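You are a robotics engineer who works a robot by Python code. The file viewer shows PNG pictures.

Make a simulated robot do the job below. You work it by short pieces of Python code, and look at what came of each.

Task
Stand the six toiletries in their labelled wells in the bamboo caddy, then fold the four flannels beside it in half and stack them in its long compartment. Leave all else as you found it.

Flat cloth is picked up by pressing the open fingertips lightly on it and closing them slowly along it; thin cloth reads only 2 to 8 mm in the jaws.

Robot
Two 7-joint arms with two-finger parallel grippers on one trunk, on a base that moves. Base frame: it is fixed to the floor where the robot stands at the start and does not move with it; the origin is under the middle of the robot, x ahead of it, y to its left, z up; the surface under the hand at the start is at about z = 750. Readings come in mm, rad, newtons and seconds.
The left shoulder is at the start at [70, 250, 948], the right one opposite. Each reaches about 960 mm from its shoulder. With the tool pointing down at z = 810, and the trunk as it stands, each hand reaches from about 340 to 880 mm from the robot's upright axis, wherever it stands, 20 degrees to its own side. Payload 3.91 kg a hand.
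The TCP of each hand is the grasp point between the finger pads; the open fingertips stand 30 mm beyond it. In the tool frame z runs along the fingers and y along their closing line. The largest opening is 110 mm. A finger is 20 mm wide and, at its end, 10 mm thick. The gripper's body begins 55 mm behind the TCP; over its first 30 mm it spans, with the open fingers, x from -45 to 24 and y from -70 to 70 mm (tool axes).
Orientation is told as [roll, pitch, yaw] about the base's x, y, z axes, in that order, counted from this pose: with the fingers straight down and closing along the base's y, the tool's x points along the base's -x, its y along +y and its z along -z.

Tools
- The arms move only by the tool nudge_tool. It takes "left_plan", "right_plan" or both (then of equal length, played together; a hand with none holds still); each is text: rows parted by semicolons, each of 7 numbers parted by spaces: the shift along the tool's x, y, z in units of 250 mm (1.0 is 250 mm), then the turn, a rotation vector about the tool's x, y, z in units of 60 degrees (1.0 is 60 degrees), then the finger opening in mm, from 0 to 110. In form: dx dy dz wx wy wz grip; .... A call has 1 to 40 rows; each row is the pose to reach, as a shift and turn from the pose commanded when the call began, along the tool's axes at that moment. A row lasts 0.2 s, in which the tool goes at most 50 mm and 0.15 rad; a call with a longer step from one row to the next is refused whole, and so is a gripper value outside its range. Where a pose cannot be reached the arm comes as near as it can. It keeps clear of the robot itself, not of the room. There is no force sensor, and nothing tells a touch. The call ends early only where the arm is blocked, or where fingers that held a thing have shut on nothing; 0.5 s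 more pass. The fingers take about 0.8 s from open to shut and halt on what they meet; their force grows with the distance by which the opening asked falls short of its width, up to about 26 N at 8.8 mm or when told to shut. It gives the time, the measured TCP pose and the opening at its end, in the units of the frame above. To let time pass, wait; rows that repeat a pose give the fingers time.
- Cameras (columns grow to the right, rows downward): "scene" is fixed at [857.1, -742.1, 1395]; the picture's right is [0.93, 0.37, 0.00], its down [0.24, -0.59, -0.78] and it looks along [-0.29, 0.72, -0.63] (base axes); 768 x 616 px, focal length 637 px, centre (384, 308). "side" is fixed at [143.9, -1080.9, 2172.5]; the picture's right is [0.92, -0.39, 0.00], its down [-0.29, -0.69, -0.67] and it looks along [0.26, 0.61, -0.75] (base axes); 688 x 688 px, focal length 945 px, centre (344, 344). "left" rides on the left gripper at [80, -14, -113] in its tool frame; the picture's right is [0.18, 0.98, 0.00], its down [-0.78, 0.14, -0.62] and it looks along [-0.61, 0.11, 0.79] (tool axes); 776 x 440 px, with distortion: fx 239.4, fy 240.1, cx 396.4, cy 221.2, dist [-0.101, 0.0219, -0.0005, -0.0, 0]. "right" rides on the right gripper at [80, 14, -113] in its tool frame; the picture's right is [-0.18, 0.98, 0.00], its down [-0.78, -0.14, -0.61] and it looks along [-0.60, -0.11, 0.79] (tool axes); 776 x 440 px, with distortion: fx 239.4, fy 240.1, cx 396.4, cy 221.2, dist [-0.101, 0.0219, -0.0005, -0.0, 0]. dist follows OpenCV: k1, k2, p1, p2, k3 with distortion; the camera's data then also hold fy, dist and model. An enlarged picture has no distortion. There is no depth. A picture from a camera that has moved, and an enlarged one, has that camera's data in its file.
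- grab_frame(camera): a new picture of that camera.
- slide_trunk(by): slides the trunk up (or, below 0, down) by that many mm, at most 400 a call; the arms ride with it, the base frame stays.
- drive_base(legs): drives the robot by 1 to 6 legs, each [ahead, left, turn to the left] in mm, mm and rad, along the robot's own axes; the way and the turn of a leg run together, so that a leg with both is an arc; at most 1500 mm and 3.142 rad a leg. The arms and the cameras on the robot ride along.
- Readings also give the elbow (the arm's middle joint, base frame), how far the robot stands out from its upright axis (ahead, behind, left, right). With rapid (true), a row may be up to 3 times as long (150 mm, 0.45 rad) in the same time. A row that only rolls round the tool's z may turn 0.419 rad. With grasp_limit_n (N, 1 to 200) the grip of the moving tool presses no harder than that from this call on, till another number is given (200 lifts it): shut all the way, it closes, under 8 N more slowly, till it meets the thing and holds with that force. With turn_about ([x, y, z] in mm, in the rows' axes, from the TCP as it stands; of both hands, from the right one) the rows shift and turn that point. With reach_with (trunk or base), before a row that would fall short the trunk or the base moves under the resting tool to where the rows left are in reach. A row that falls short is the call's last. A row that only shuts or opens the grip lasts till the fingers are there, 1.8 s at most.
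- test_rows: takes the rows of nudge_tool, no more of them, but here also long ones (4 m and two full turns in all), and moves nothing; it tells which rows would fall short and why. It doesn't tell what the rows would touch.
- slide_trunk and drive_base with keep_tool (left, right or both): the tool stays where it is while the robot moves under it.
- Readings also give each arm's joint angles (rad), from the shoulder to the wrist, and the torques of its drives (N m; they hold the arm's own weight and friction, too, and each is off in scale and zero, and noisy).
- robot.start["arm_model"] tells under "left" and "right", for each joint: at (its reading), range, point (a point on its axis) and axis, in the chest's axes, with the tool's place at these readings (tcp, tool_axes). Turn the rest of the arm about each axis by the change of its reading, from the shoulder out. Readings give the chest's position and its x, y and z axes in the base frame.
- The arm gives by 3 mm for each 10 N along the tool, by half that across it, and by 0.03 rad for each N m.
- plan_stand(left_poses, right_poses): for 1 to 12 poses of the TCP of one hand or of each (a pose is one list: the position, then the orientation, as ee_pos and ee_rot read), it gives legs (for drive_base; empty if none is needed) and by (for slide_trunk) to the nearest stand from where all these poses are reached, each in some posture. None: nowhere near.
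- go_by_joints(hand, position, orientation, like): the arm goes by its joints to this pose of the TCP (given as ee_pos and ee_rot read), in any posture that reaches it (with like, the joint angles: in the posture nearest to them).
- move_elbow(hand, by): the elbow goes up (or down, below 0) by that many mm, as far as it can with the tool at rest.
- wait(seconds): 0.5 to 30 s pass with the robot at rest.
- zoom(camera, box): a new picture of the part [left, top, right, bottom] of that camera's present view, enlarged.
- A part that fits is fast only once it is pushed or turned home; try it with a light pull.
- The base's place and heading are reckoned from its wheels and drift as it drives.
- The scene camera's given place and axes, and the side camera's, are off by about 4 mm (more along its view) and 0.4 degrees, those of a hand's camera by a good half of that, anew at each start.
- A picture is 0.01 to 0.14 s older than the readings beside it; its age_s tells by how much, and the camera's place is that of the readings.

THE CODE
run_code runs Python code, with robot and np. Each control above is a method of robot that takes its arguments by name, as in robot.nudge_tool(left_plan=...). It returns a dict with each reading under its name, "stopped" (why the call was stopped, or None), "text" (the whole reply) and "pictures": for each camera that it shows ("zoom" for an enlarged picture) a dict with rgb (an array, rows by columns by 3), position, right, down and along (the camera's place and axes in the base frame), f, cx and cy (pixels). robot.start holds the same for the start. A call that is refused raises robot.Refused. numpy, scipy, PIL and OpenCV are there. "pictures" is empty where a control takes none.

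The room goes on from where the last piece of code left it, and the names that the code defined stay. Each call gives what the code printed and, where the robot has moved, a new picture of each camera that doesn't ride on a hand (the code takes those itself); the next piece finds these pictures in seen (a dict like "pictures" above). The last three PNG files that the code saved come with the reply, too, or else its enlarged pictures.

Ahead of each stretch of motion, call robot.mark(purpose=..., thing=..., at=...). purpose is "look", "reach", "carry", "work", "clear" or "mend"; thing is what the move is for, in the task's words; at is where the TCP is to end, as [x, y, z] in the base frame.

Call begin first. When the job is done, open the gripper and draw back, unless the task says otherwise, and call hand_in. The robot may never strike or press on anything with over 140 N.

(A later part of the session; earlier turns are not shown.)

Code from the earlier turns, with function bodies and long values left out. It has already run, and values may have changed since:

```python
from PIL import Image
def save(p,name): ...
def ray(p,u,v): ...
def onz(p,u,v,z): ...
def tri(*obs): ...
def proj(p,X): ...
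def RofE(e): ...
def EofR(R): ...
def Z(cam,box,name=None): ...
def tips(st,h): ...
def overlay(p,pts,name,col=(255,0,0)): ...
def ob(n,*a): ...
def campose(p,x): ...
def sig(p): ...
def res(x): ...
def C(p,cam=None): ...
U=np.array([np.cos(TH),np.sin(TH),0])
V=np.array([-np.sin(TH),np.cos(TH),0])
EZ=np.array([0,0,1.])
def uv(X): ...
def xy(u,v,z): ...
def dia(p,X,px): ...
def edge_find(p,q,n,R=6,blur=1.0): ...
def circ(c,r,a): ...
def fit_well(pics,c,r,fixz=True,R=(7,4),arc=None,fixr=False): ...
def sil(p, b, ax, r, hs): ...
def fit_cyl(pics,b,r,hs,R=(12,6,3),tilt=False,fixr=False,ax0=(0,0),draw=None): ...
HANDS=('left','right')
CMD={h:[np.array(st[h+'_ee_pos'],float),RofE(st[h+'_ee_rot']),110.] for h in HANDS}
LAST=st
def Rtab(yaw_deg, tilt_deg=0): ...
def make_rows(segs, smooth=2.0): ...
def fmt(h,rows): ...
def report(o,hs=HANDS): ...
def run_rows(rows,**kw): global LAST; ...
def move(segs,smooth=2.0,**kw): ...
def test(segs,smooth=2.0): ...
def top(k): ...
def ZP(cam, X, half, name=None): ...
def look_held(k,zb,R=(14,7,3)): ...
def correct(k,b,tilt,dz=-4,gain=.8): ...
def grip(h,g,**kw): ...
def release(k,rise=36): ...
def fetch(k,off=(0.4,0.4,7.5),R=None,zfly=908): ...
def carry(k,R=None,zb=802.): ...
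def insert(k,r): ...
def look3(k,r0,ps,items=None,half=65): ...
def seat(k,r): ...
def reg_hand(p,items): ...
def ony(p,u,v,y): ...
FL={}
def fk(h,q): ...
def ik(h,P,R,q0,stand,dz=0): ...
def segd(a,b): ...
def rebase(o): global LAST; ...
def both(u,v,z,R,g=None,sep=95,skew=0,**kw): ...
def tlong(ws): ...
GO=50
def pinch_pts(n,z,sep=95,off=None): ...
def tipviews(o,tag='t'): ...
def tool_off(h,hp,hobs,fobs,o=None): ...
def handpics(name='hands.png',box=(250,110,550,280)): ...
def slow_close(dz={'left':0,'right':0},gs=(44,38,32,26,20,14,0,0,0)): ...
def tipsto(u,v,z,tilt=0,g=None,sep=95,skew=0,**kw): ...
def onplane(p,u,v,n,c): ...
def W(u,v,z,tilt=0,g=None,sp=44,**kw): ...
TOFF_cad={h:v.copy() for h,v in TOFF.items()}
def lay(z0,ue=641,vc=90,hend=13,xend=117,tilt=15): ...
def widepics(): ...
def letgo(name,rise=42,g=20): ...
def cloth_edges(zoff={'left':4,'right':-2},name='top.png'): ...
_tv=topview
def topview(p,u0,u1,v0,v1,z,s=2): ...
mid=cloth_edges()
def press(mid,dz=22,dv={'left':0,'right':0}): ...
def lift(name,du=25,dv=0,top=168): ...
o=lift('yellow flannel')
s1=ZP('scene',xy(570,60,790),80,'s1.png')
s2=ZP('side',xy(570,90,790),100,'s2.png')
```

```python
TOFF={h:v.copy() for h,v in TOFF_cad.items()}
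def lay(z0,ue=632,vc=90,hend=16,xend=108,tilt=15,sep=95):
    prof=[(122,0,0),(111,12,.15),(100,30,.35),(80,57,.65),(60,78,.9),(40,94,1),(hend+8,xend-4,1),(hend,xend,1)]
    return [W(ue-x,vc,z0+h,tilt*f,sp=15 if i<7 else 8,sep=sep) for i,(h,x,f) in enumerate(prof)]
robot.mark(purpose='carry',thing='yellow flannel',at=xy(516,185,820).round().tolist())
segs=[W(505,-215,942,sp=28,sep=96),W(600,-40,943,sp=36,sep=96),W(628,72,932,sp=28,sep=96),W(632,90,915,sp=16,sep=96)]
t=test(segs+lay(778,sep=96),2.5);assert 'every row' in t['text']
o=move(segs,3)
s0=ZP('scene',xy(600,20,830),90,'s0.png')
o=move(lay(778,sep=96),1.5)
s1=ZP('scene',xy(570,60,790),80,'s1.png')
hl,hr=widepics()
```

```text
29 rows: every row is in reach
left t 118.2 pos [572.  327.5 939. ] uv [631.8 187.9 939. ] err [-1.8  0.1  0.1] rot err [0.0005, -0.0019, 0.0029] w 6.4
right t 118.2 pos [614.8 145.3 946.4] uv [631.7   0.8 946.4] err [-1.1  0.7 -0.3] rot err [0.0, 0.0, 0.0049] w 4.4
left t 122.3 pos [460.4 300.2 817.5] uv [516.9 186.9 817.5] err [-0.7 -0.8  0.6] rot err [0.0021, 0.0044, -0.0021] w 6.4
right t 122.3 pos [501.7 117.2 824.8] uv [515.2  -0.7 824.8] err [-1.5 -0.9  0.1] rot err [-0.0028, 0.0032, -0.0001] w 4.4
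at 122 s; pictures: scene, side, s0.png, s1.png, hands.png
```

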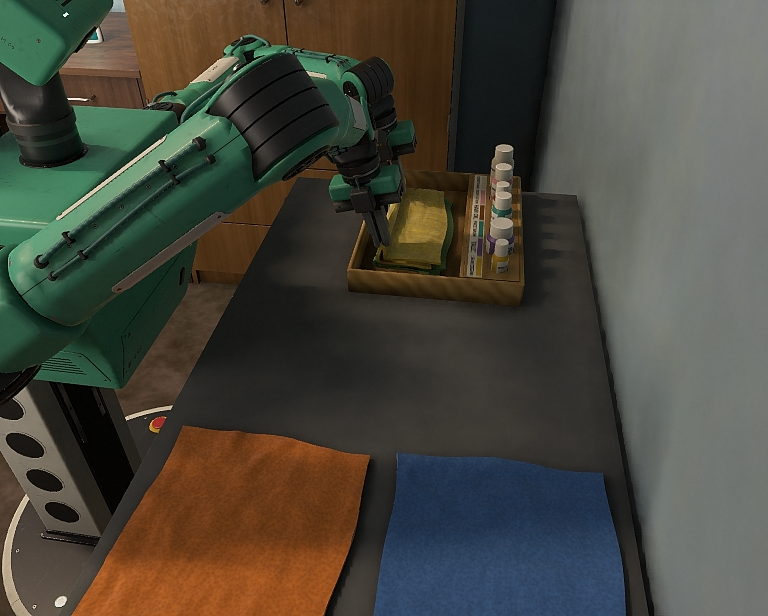

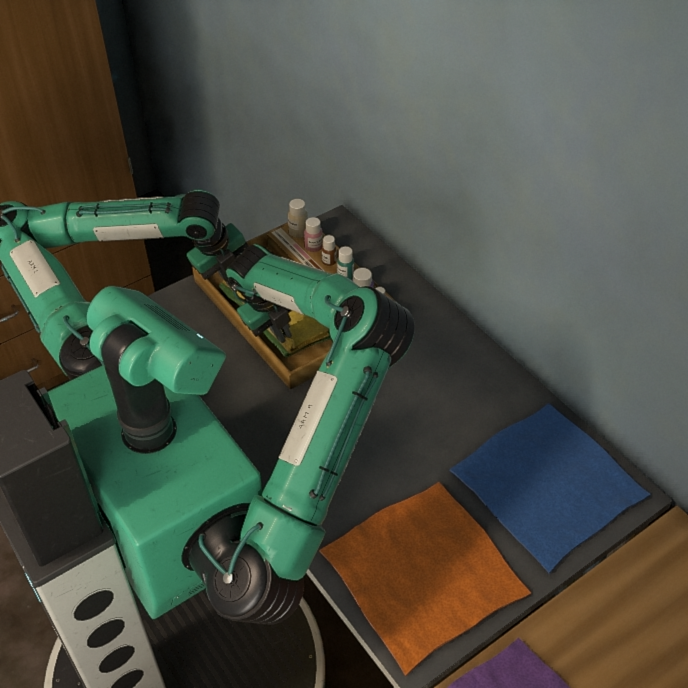

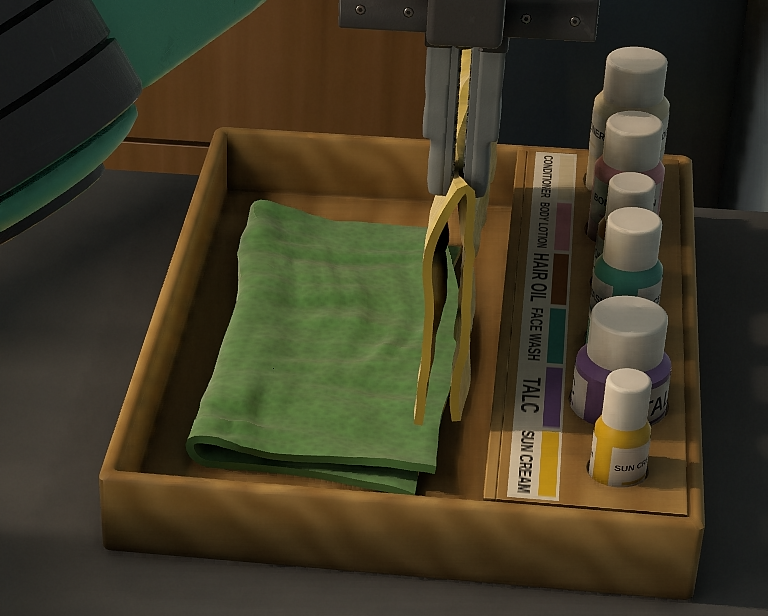

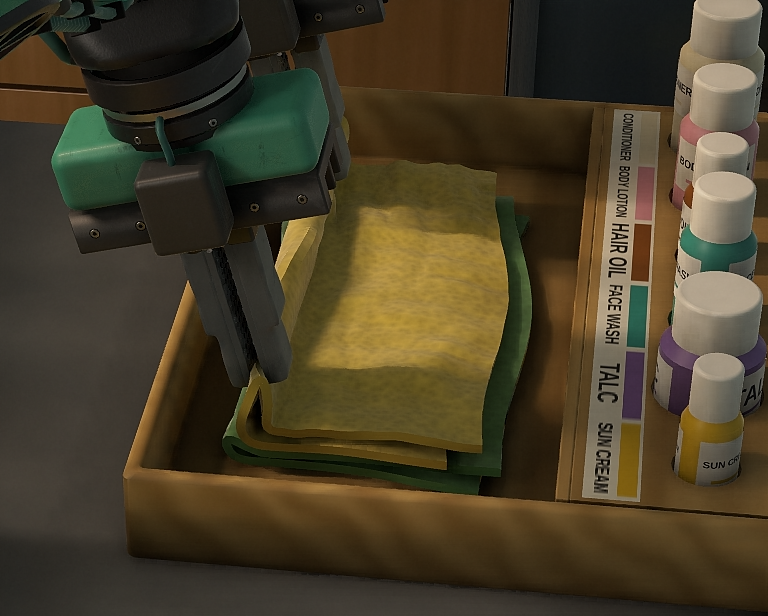

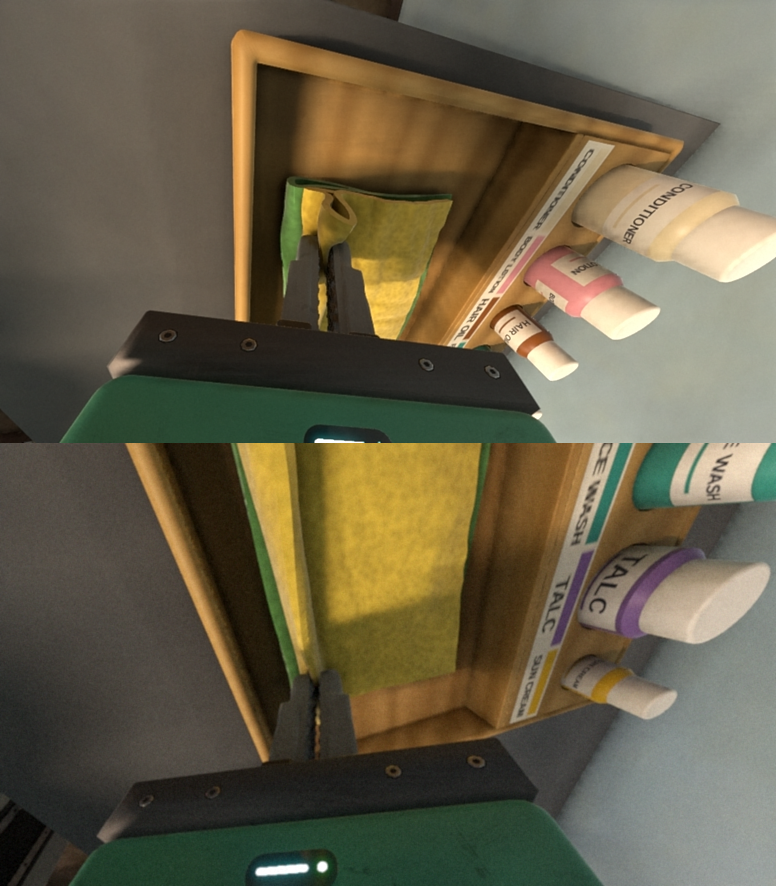

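```python
o=move([W(510,90,793,18,sp=7,sep=96)],1)
s1=ZP('scene',xy(570,60,790),80,'s1.png')
hl,hr=widepics()
```

```text
left t 123.6 pos [444.5 296.2 815.7] uv [500.5 186.6 815.7] err [-1.5 -1.2  0.3] rot err [-0.0, 0.0002, -0.0011] w 6.4
right t 123.6 pos [487.1 113.6 823.8] uv [500.2  -0.9 823.8] err [-1.  -1.   0.6] rot err [0.0017, 0.0016, -0.0001] w 4.4
at 124 s; pictures: scene, side, s1.png, hands.png
```

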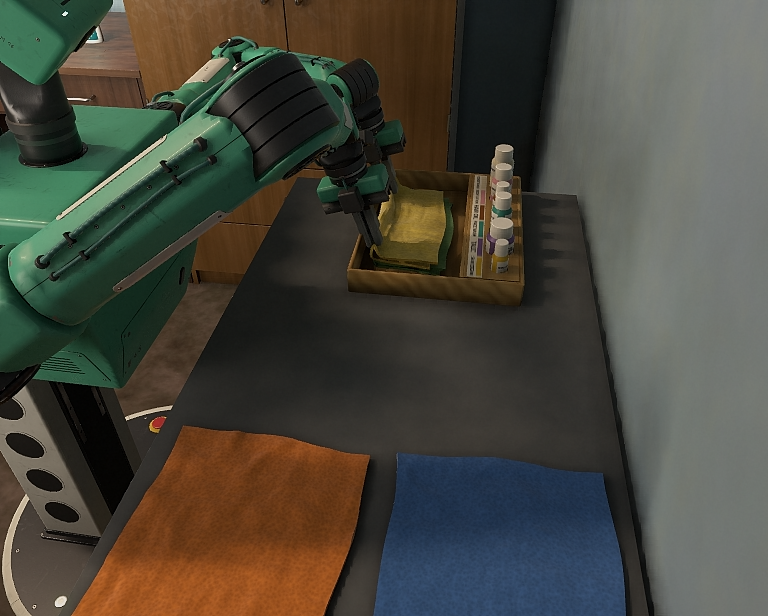

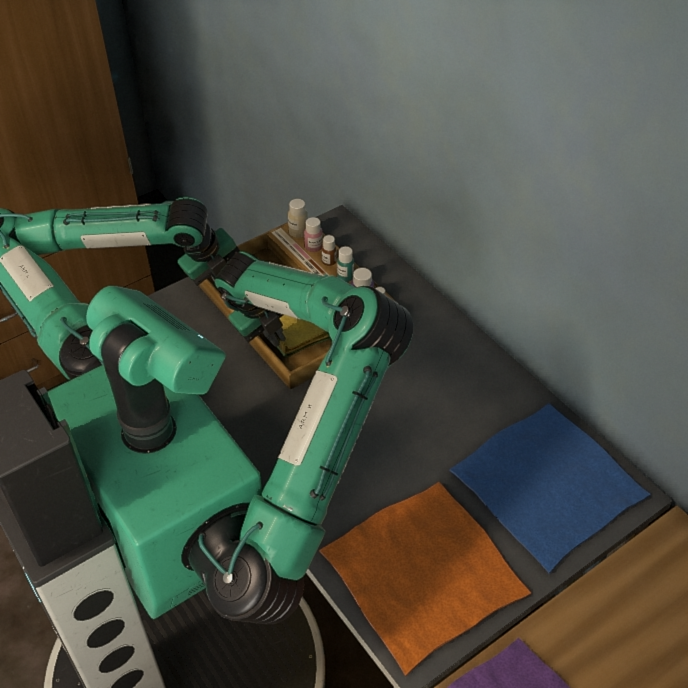

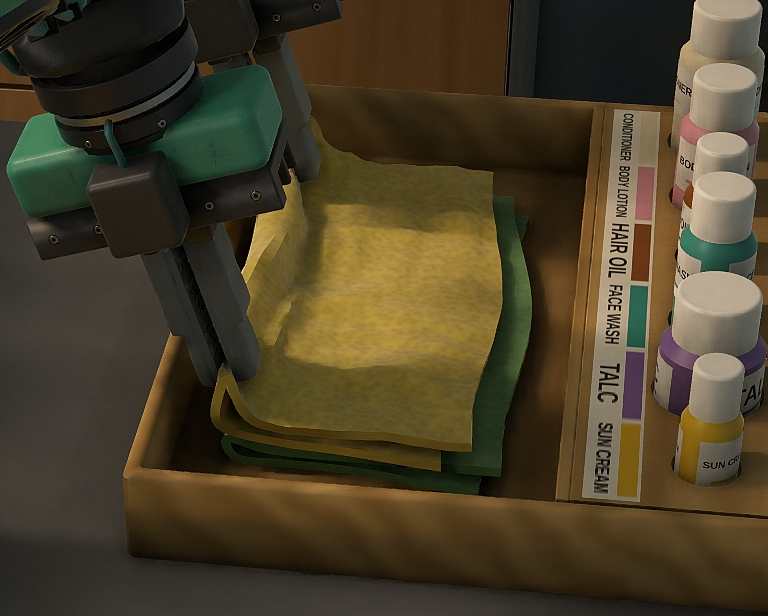

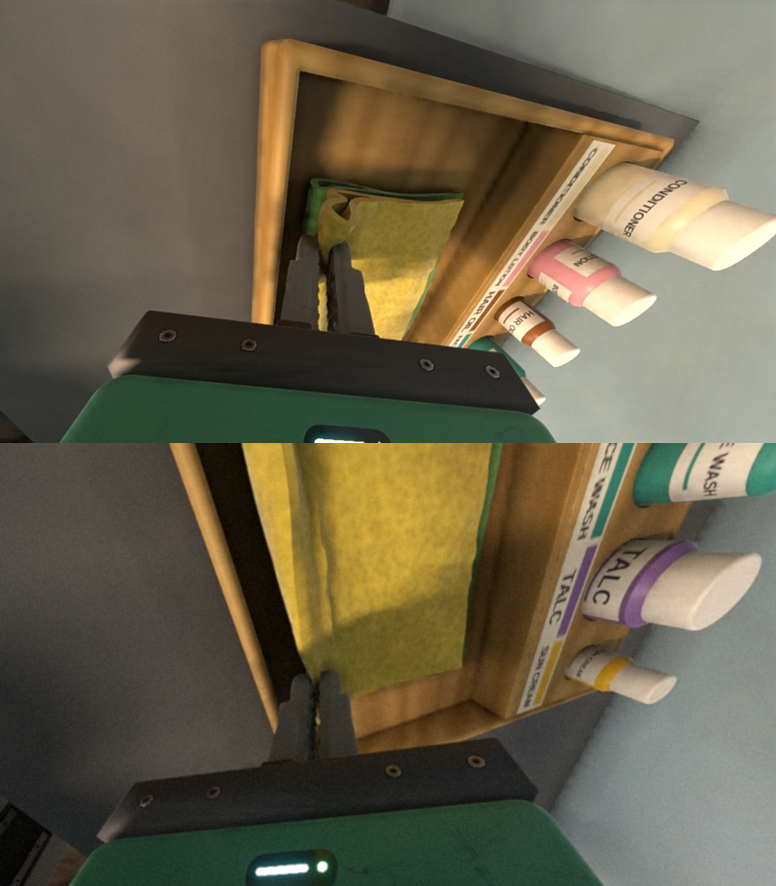

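```python
letgo('yellow flannel',g=17)
s1=ZP('scene',xy(570,60,790),80,'s1.png')
hl,hr=widepics()
```

```text
left t 126.1 pos [440.6 295.2 857.3] uv [496.5 186.5 857.3] err [-1.2 -1.2  0.6] rot err [-0.002, -0.0003, -0.0011] w 17.4
right t 126.1 pos [482.4 112.1 865.1] uv [495.3  -1.3 865.1] err [-1.5 -1.5  0.6] rot err [-0.0007, 0.0031, -0.0001] w 17.4
at 126 s; pictures: scene, side, s1.png, hands.png
```

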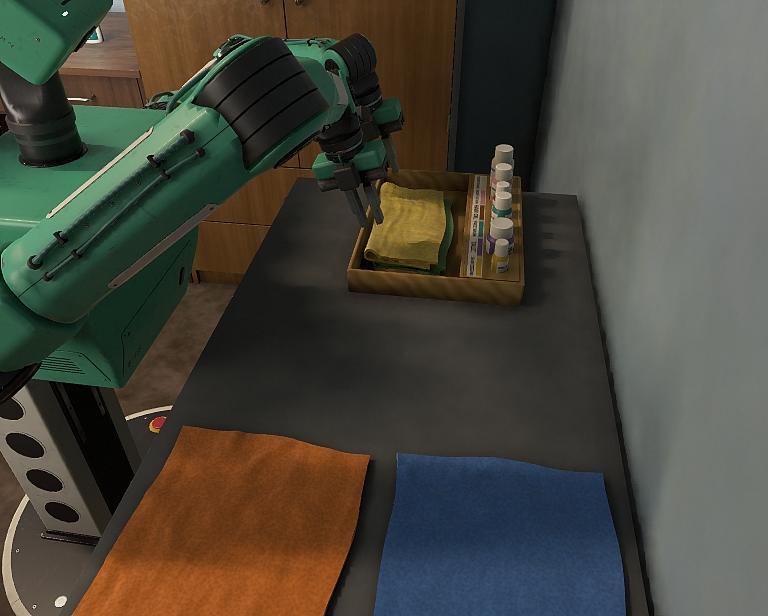

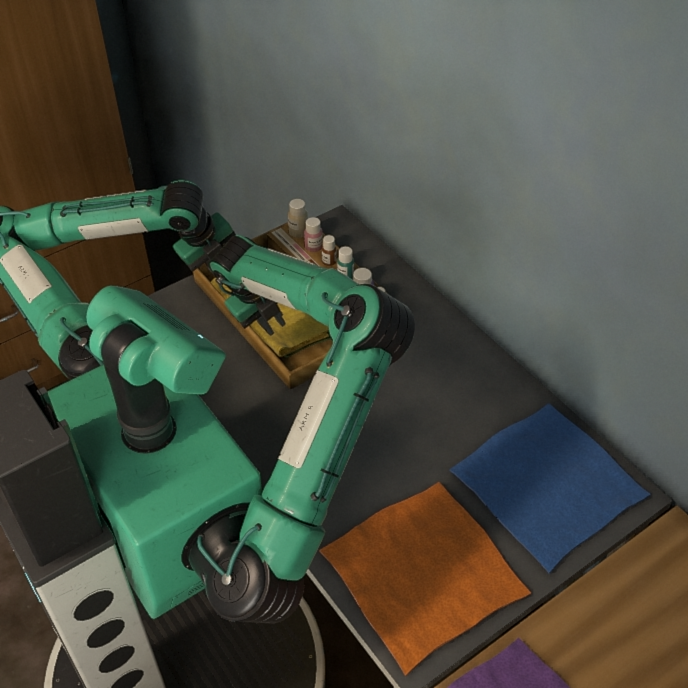

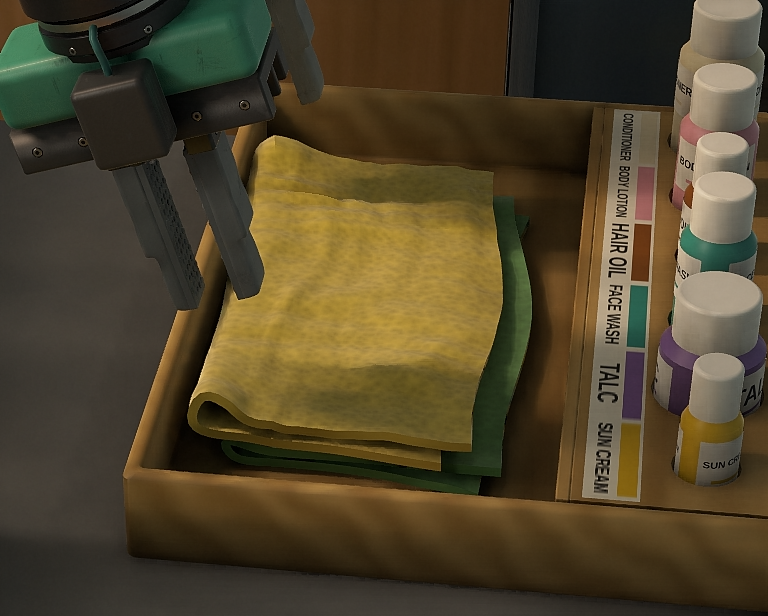

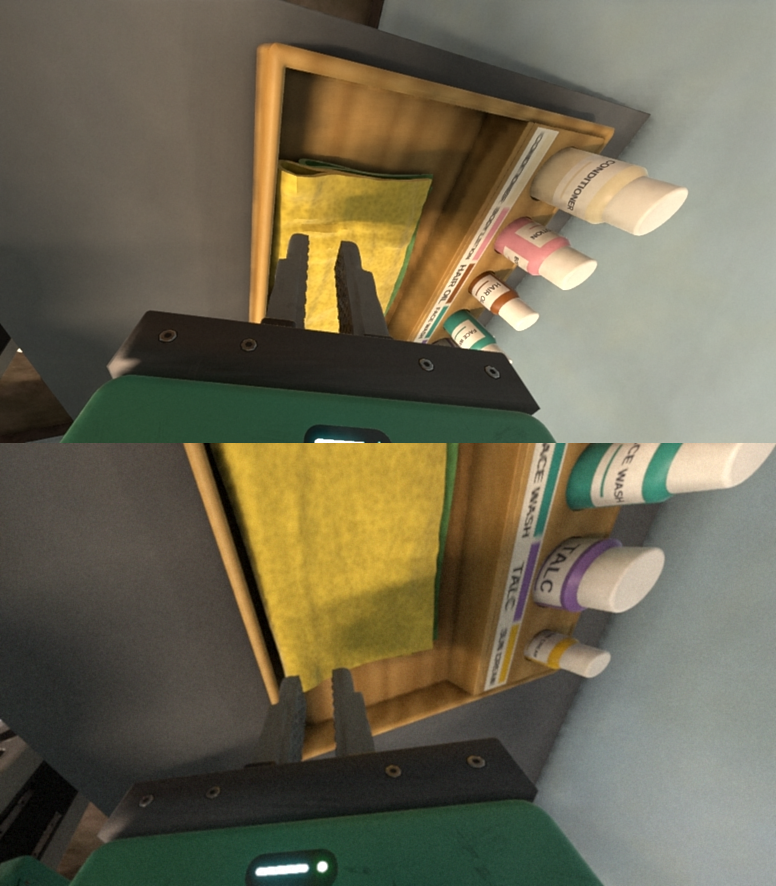

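```python
n='orange';u,v,sk=FL[n]
TOFF={'left':xy(2,-3,4.5),'right':xy(-4,-5,-0.5)}
robot.mark(purpose='reach',thing='orange flannel',at=xy(u,v+95,785).round().tolist())
segs=[W(520,40,842,10,GO),W(520,-200,840,0,GO),W(495,-430,828,0,GO),W(u+6,v+14,803,0,GO,sp=36,skew=sk),W(u-1,v,777,0,GO,sp=22,skew=sk)]
t=test(segs);assert 'every row' in t['text']
o=move(segs);print(o['left_elbow'],o['right_elbow'],o['chest position'])
mid=cloth_edges()
s1=ZP('scene',xy(570,60,790),80,'s1.png')
```

```text
19 rows: every row is in reach
left t 131.2 pos [ 534.7 -331.4  802.9] uv [ 444.7 -445.   802.9] err [ 0.3 -0.9  0.4] rot err [0.0031, -0.0044, 0.0009] w 50.4
right t 131.2 pos [ 567.7 -516.8  808.2] uv [ 434.4 -633.   808.2] err [-1.2 -1.3  0.7] rot err [-0.0005, 0.0019, 0.0009] w 50.4
[542.8, 37.0, 1039.1] [374.8, -828.9, 949.0] [145.2, -217.5, 946.4]
left edges rel. hand [-128.2  119.8] mid -4.2 width 248.0
right edges rel. hand [-122.4  123.6] mid 0.6 width 246.0
at 131 s; pictures: scene, side, top.png, s1.png
```

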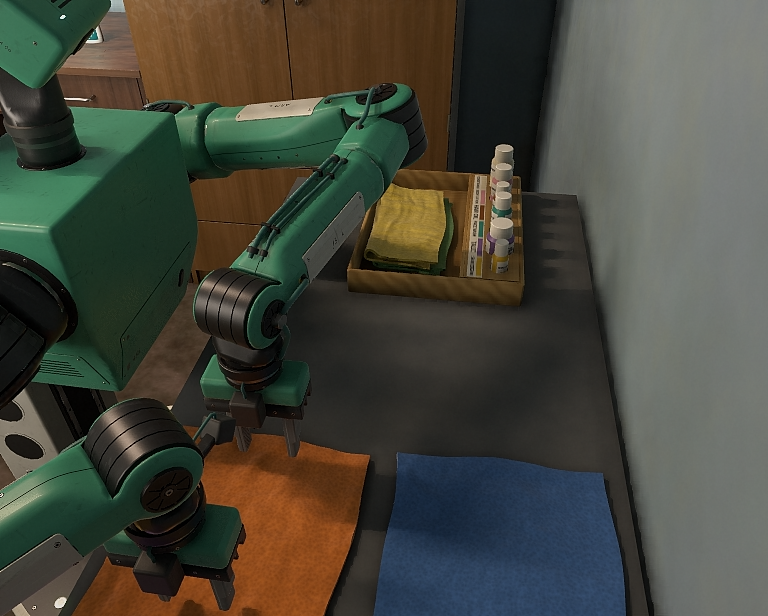

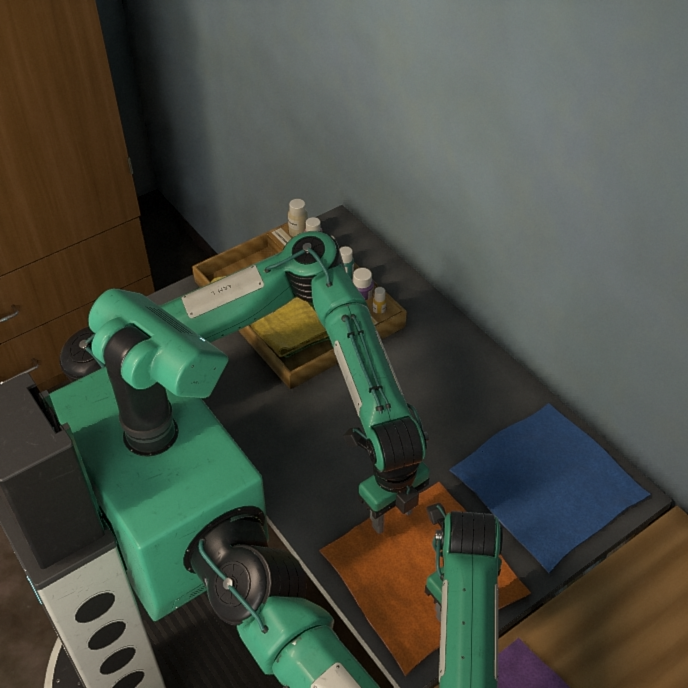

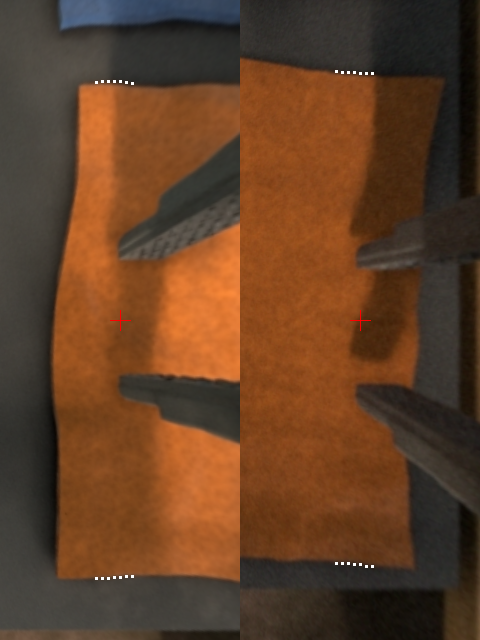

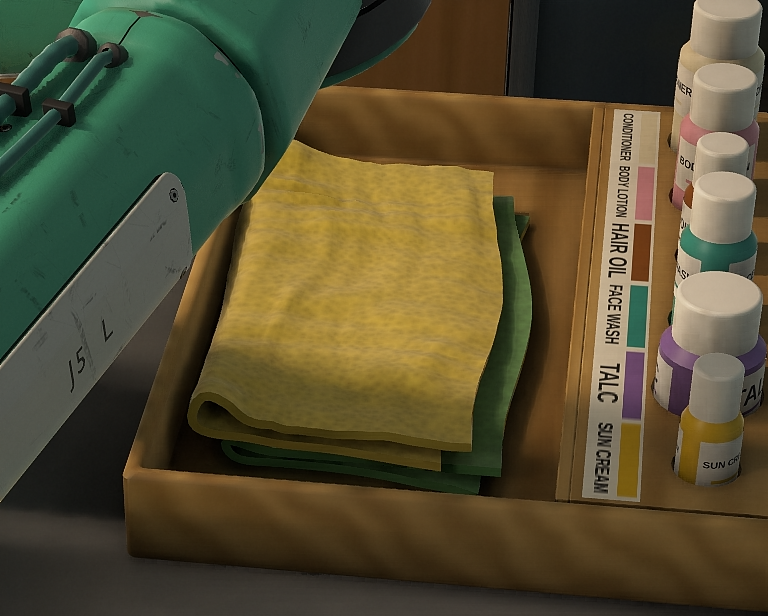

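```python
d=press({'left':mid['left']*.85,'right':mid['right']+2.5},dz={'left':22,'right':22.5})
def pinch(d):
    assert all(0.6<d[h]<5 for h in HANDS),d
    o=slow_close({h:-round(float(np.clip(2.4-d[h],0,1.6)),1) for h in HANDS},gs=(42,34,26,17,0))
    handpics('hands0.png')
    assert all(3<o[h+'_gripper_width']<14 for h in HANDS)
pinch(d)
o=lift('orange flannel',du=35,dv=10,top=155)
handpics()
s1=ZP('scene',xy(473,-580,850),150,'s1.png')
```

```text
left t 132.2 pos [ 531.2 -332.5  782.3] uv [ 441.  -445.2  782.3] err [ 0.3 -1.2  1.8] rot err [0.0031, -0.0044, 0.0009] w 50.2
right t 132.2 pos [ 570.1 -515.3  787. ] uv [ 437.1 -632.1  787. ] err [-1.8 -0.5  2. ] rot err [-0.0019, -0.0005, 0.0009] w 50.2
give {'left': np.float64(1.3999999999999773), 'right': np.float64(1.2999999999999545)}
left t 138.9 pos [ 531.  -332.6  782.4] uv [ 440.8 -445.3  782.4] err [ 0.1 -1.3  2.9] rot err [0.0048, -0.003, -0.0001] w 5.7
right t 138.9 pos [ 571.1 -515.5  786.7] uv [ 438.  -632.5  786.7] err [-0.8 -0.7  2.8] rot err [0.0031, -0.0044, 0.0029] w 7.7
left t 141.4 pos [ 561.9 -315.5  934.8] uv [ 474.8 -435.7  934.8] err [-0.2 -1.8  0.3] rot err [0.005, -0.004, -0.0001] w 4.6
right t 141.4 pos [ 603.8 -497.3  940.2] uv [ 474.  -622.3  940.2] err [-0.5 -0.4  1.3] rot err [0.0025, 0.0026, -0.0001] w 4.4
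at 142 s; pictures: scene, side, hands0.png, hands.png, s1.png
```

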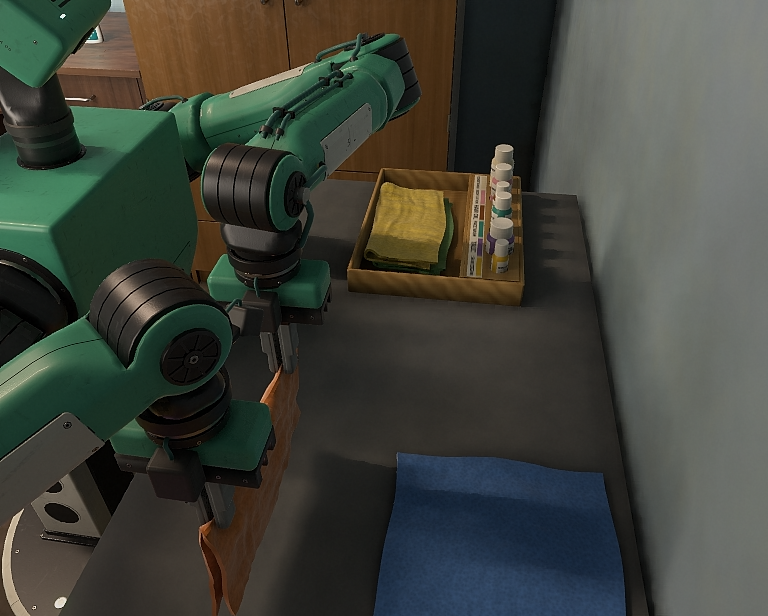

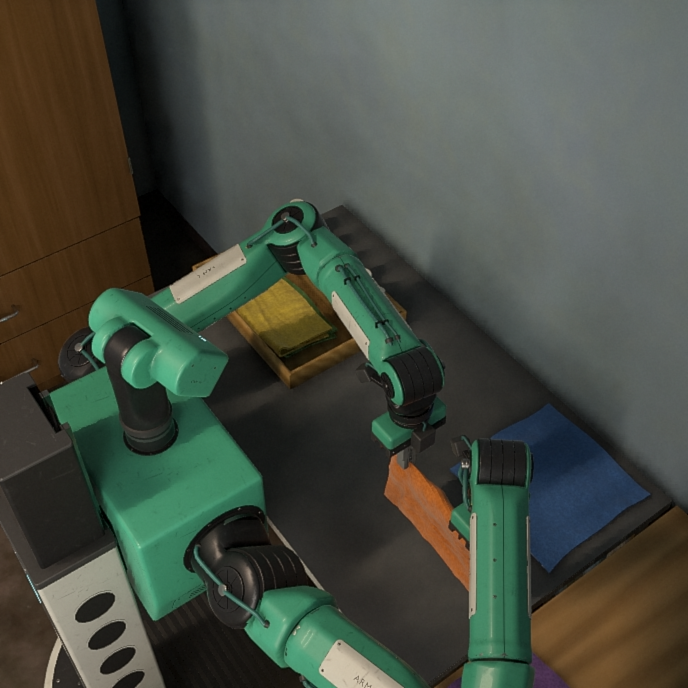

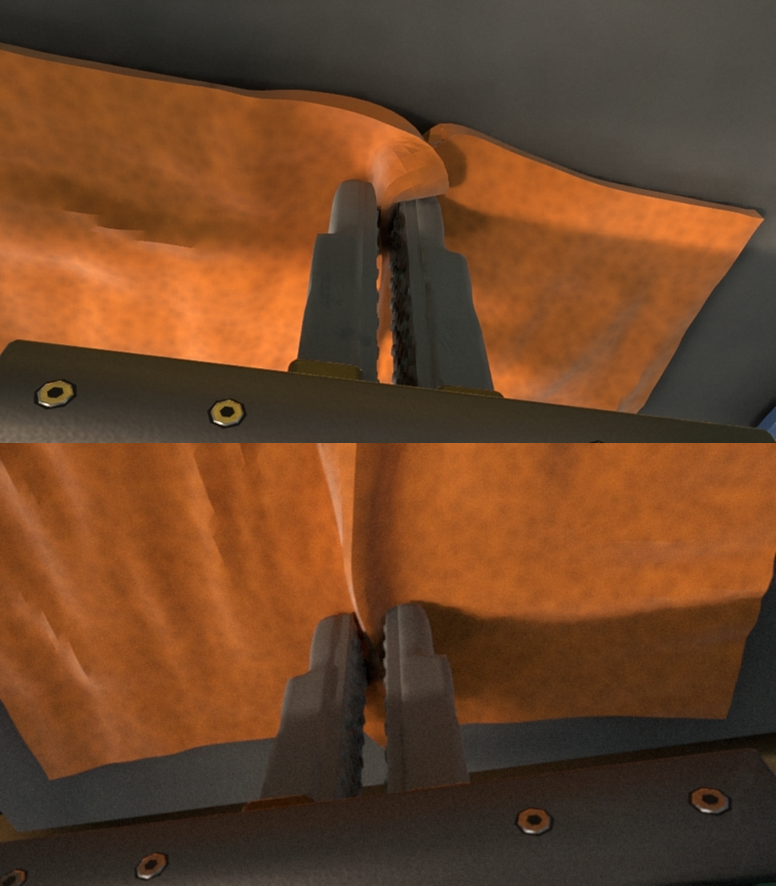

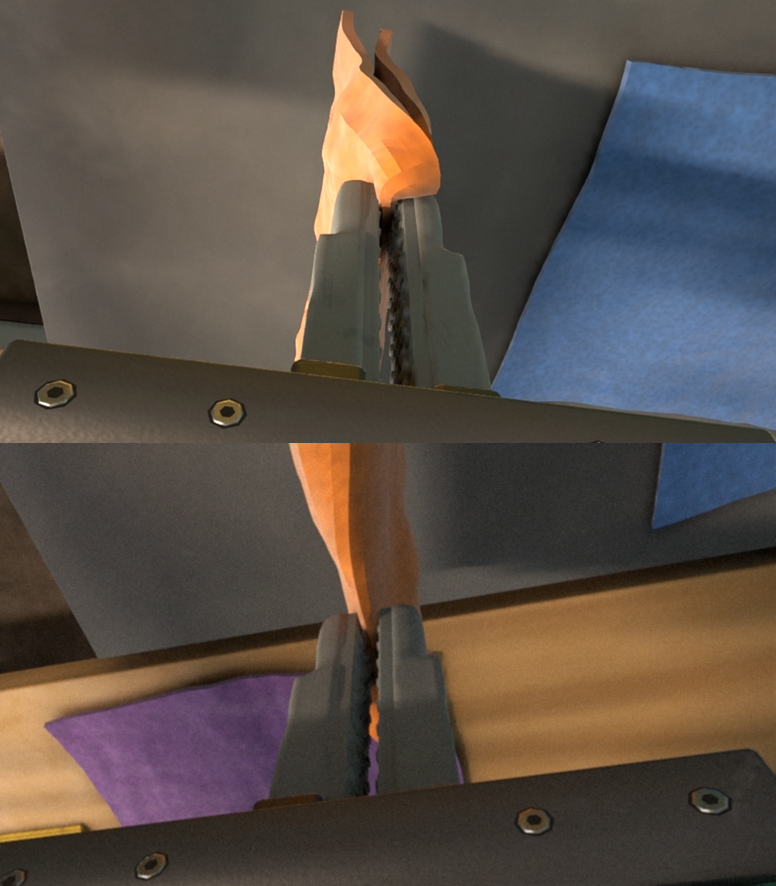

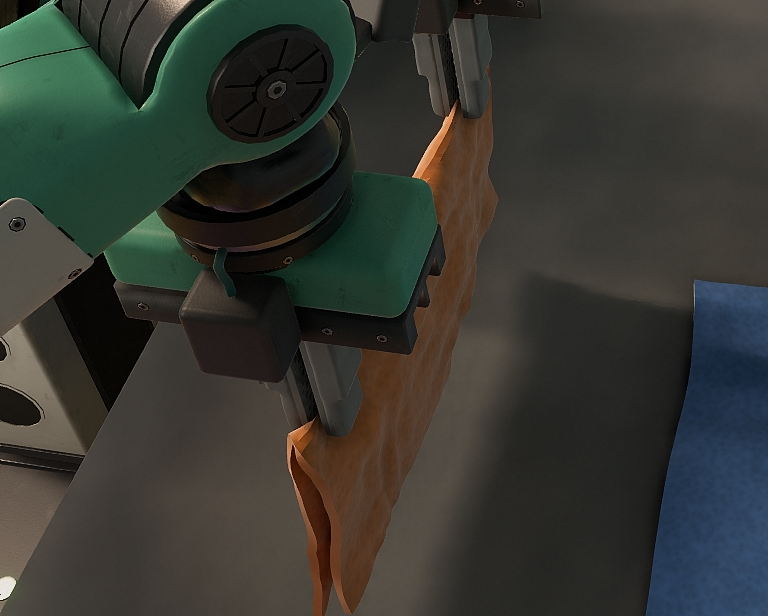

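```python
TOFF={h:v.copy() for h,v in TOFF_cad.items()}
def lay(z0,ue=637,vc=90,hend=16,xend=118,tilt=24,sep=96):
    prof=[(122,0,0),(111,9,.1),(100,25,.25),(80,51,.5),(60,76,.75),(40,97,.95),(hend+7,xend-7,1),(hend,xend,1)]
    return [W(ue-x,vc,z0+h,tilt*f,sp=15 if i<7 else 8,sep=sep) for i,(h,x,f) in enumerate(prof)]
robot.mark(purpose='carry',thing='orange flannel',at=xy(507,185,832).round().tolist())
segs=[W(520,-440,935,sp=30,sep=96),W(575,-210,950,sp=40,sep=96),W(628,50,950,sp=38,sep=96),W(637,90,930,sp=20,sep=96)]
t=test(segs+lay(792),2.5);assert 'every row' in t['text']
o=move(segs,3)
s0=ZP('scene',xy(600,20,840),90,'s0.png')
hl,hr=widepics()
```

```text
35 rows: every row is in reach
left t 147.4 pos [576.7 328.6 954.6] uv [636.6 187.9 954.6] err [-1.9  0.   0.7] rot err [0.0053, -0.0008, 0.0049] w 4.6
right t 147.4 pos [618.8 147.2 961.7] uv [636.1   1.7 961.7] err [-1.9  1.4  0. ] rot err [-0.0009, 0.0039, -0.0021] w 4.4
at 148 s; pictures: scene, side, s0.png, hands.png
```

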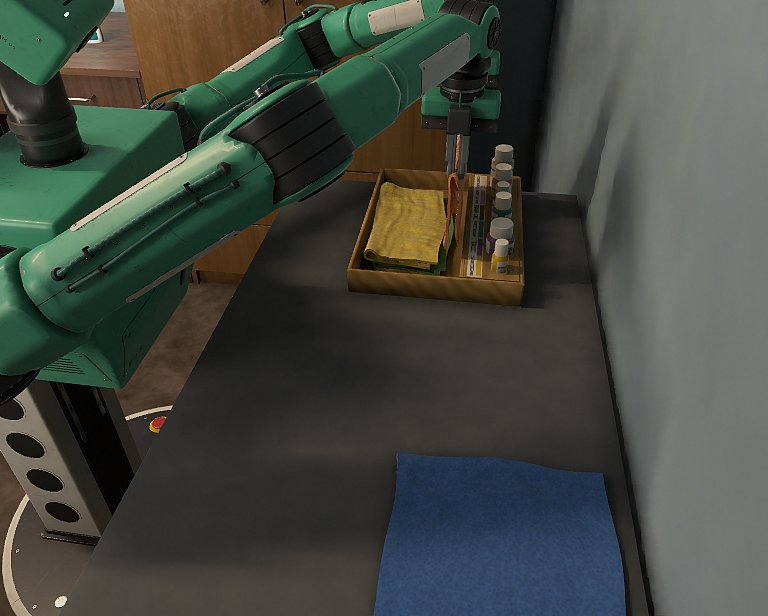

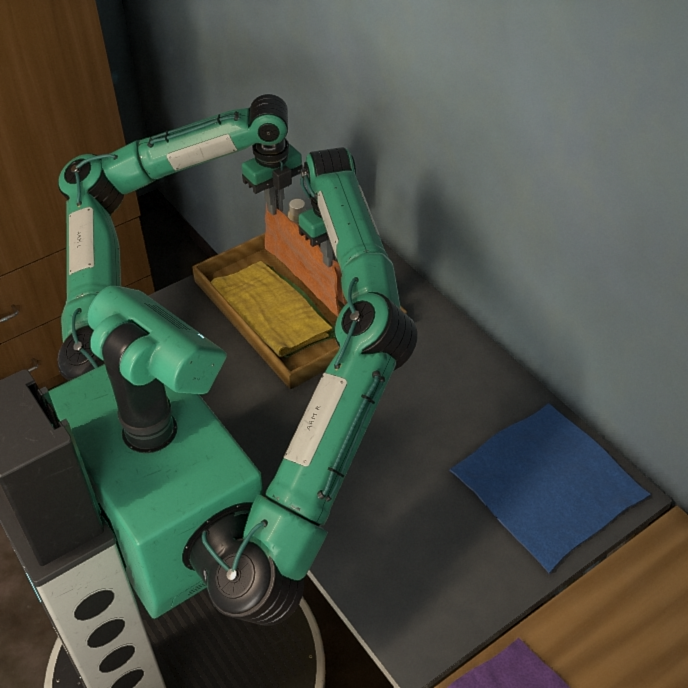

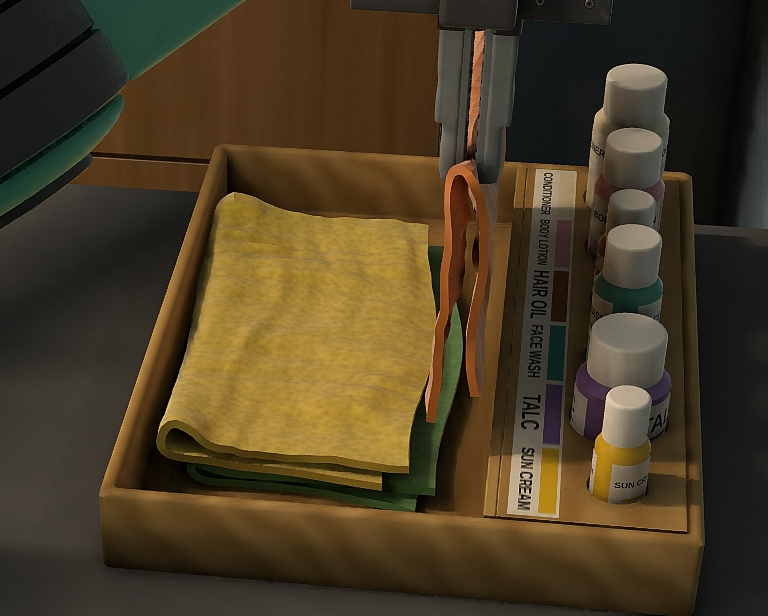

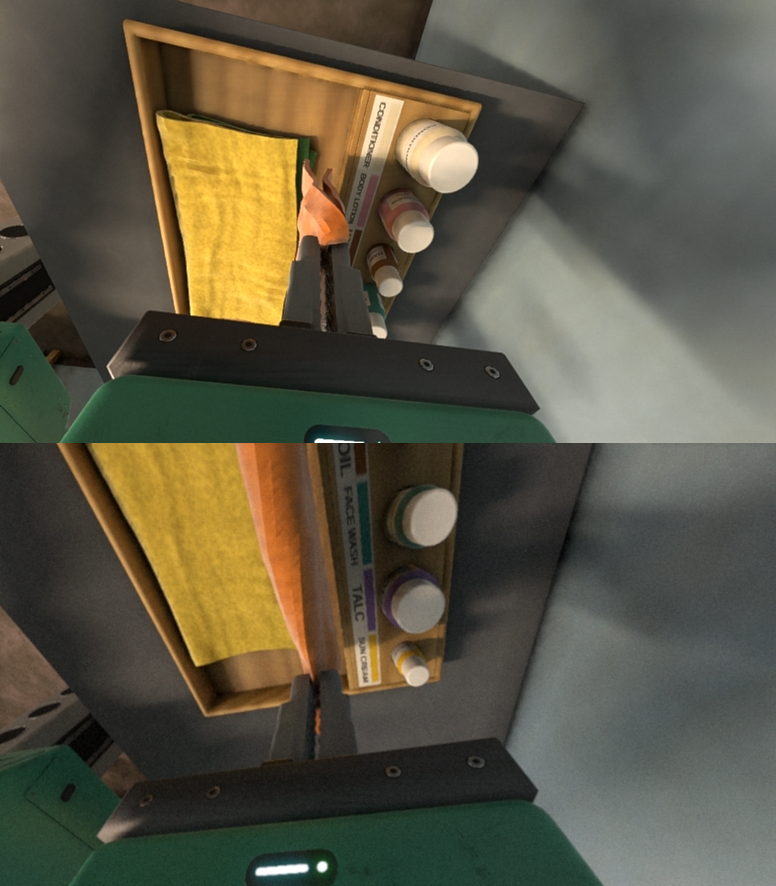

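```python
o=move(lay(792,ue=638),1.5)
s1=ZP('scene',xy(570,60,800),80,'s1.png')
hl,hr=widepics()
```

```text
left t 151.9 pos [451.6 297.5 829.7] uv [507.7 186.3 829.7] err [-1.3 -1.5  0.4] rot err [0.0013, 0.0033, -0.0001] w 4.2
right t 151.9 pos [493.8 115.4 837.5] uv [507.1  -0.7 837.5] err [-1.2 -0.8  0.4] rot err [-0.0038, 0.0031, -0.0021] w 4.4
at 152 s; pictures: scene, side, s1.png, hands.png
```

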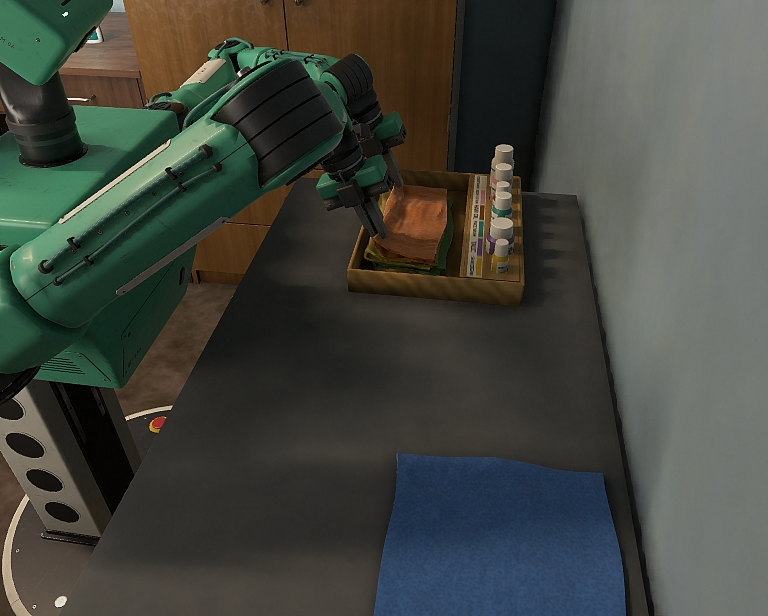

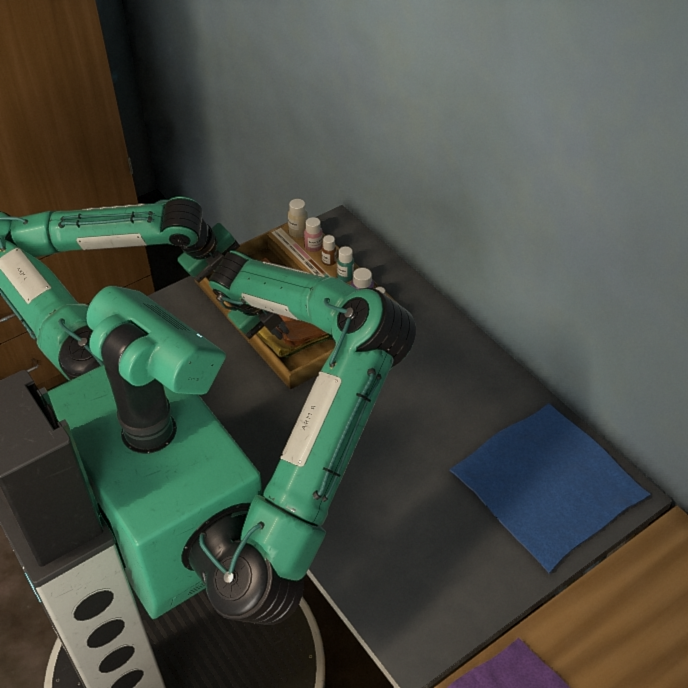

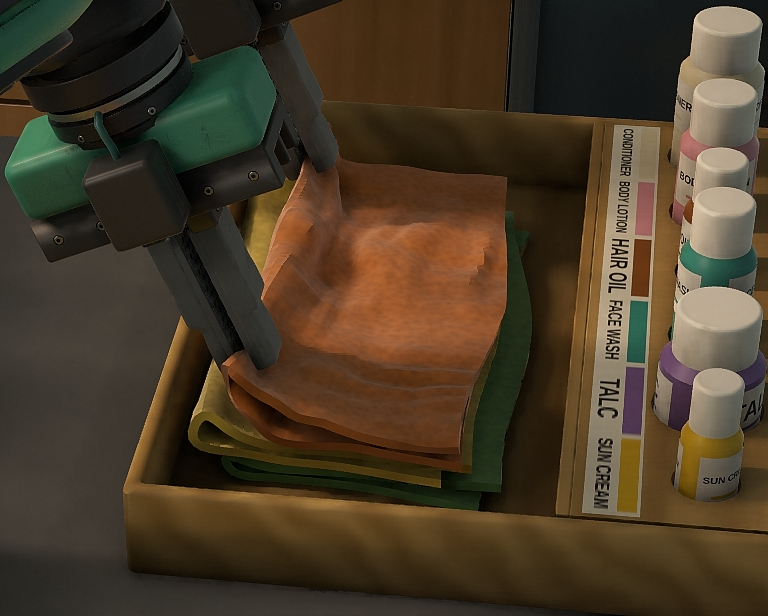

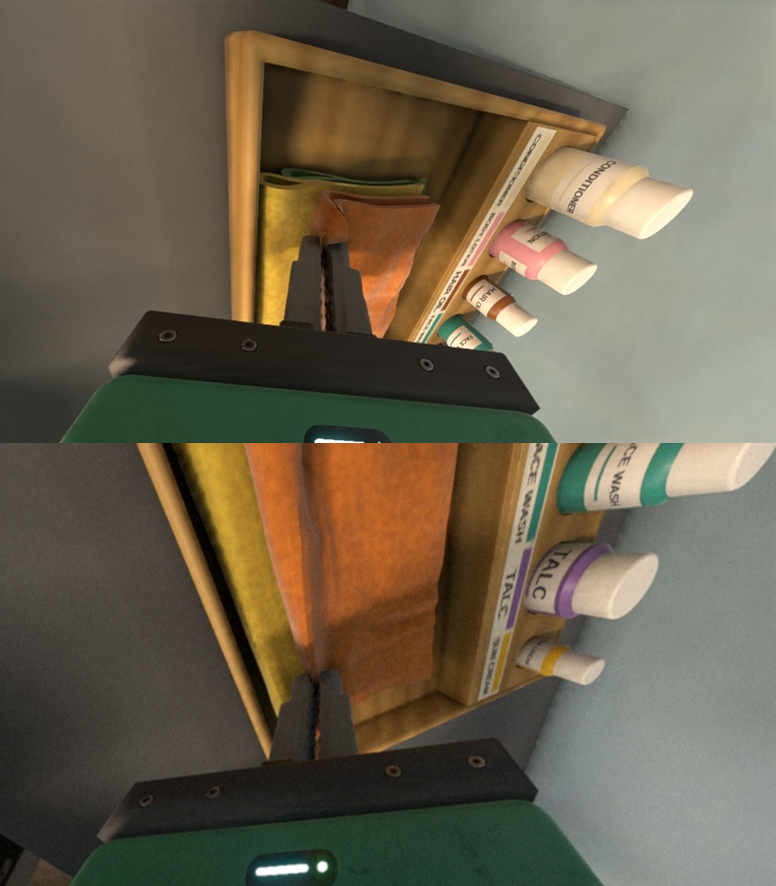

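```python
o=move([W(513,90,807,26,sp=6,sep=96)],1)
letgo('orange flannel',g=22,rise=38)
s1=ZP('scene',xy(570,60,800),80,'s1.png')
hl,hr=widepics()
```

```text
left t 153.0 pos [443.4 295.6 828.8] uv [499.3 186.3 828.8] err [-1.7 -1.6  0.9] rot err [-0.0019, -0.0007, 0.0029] w 4.2
right t 153.0 pos [485.9 113.  835.9] uv [498.9  -1.2 835.9] err [-1.3 -1.4  0.2] rot err [-0.0034, -0.0031, -0.0001] w 4.4
left t 154.9 pos [437.6 295.  865.2] uv [493.5 187.  865.2] err [-1.6 -0.8  0.8] rot err [-0.0019, -0.0007, 0.0029] w 22.2
right t 154.9 pos [479.6 112.  873.2] uv [492.5  -0.7 873.2] err [-1.7 -1.   1. ] rot err [-0.0043, 0.0008, -0.0001] w 22.2
at 155 s; pictures: scene, side, s1.png, hands.png
```

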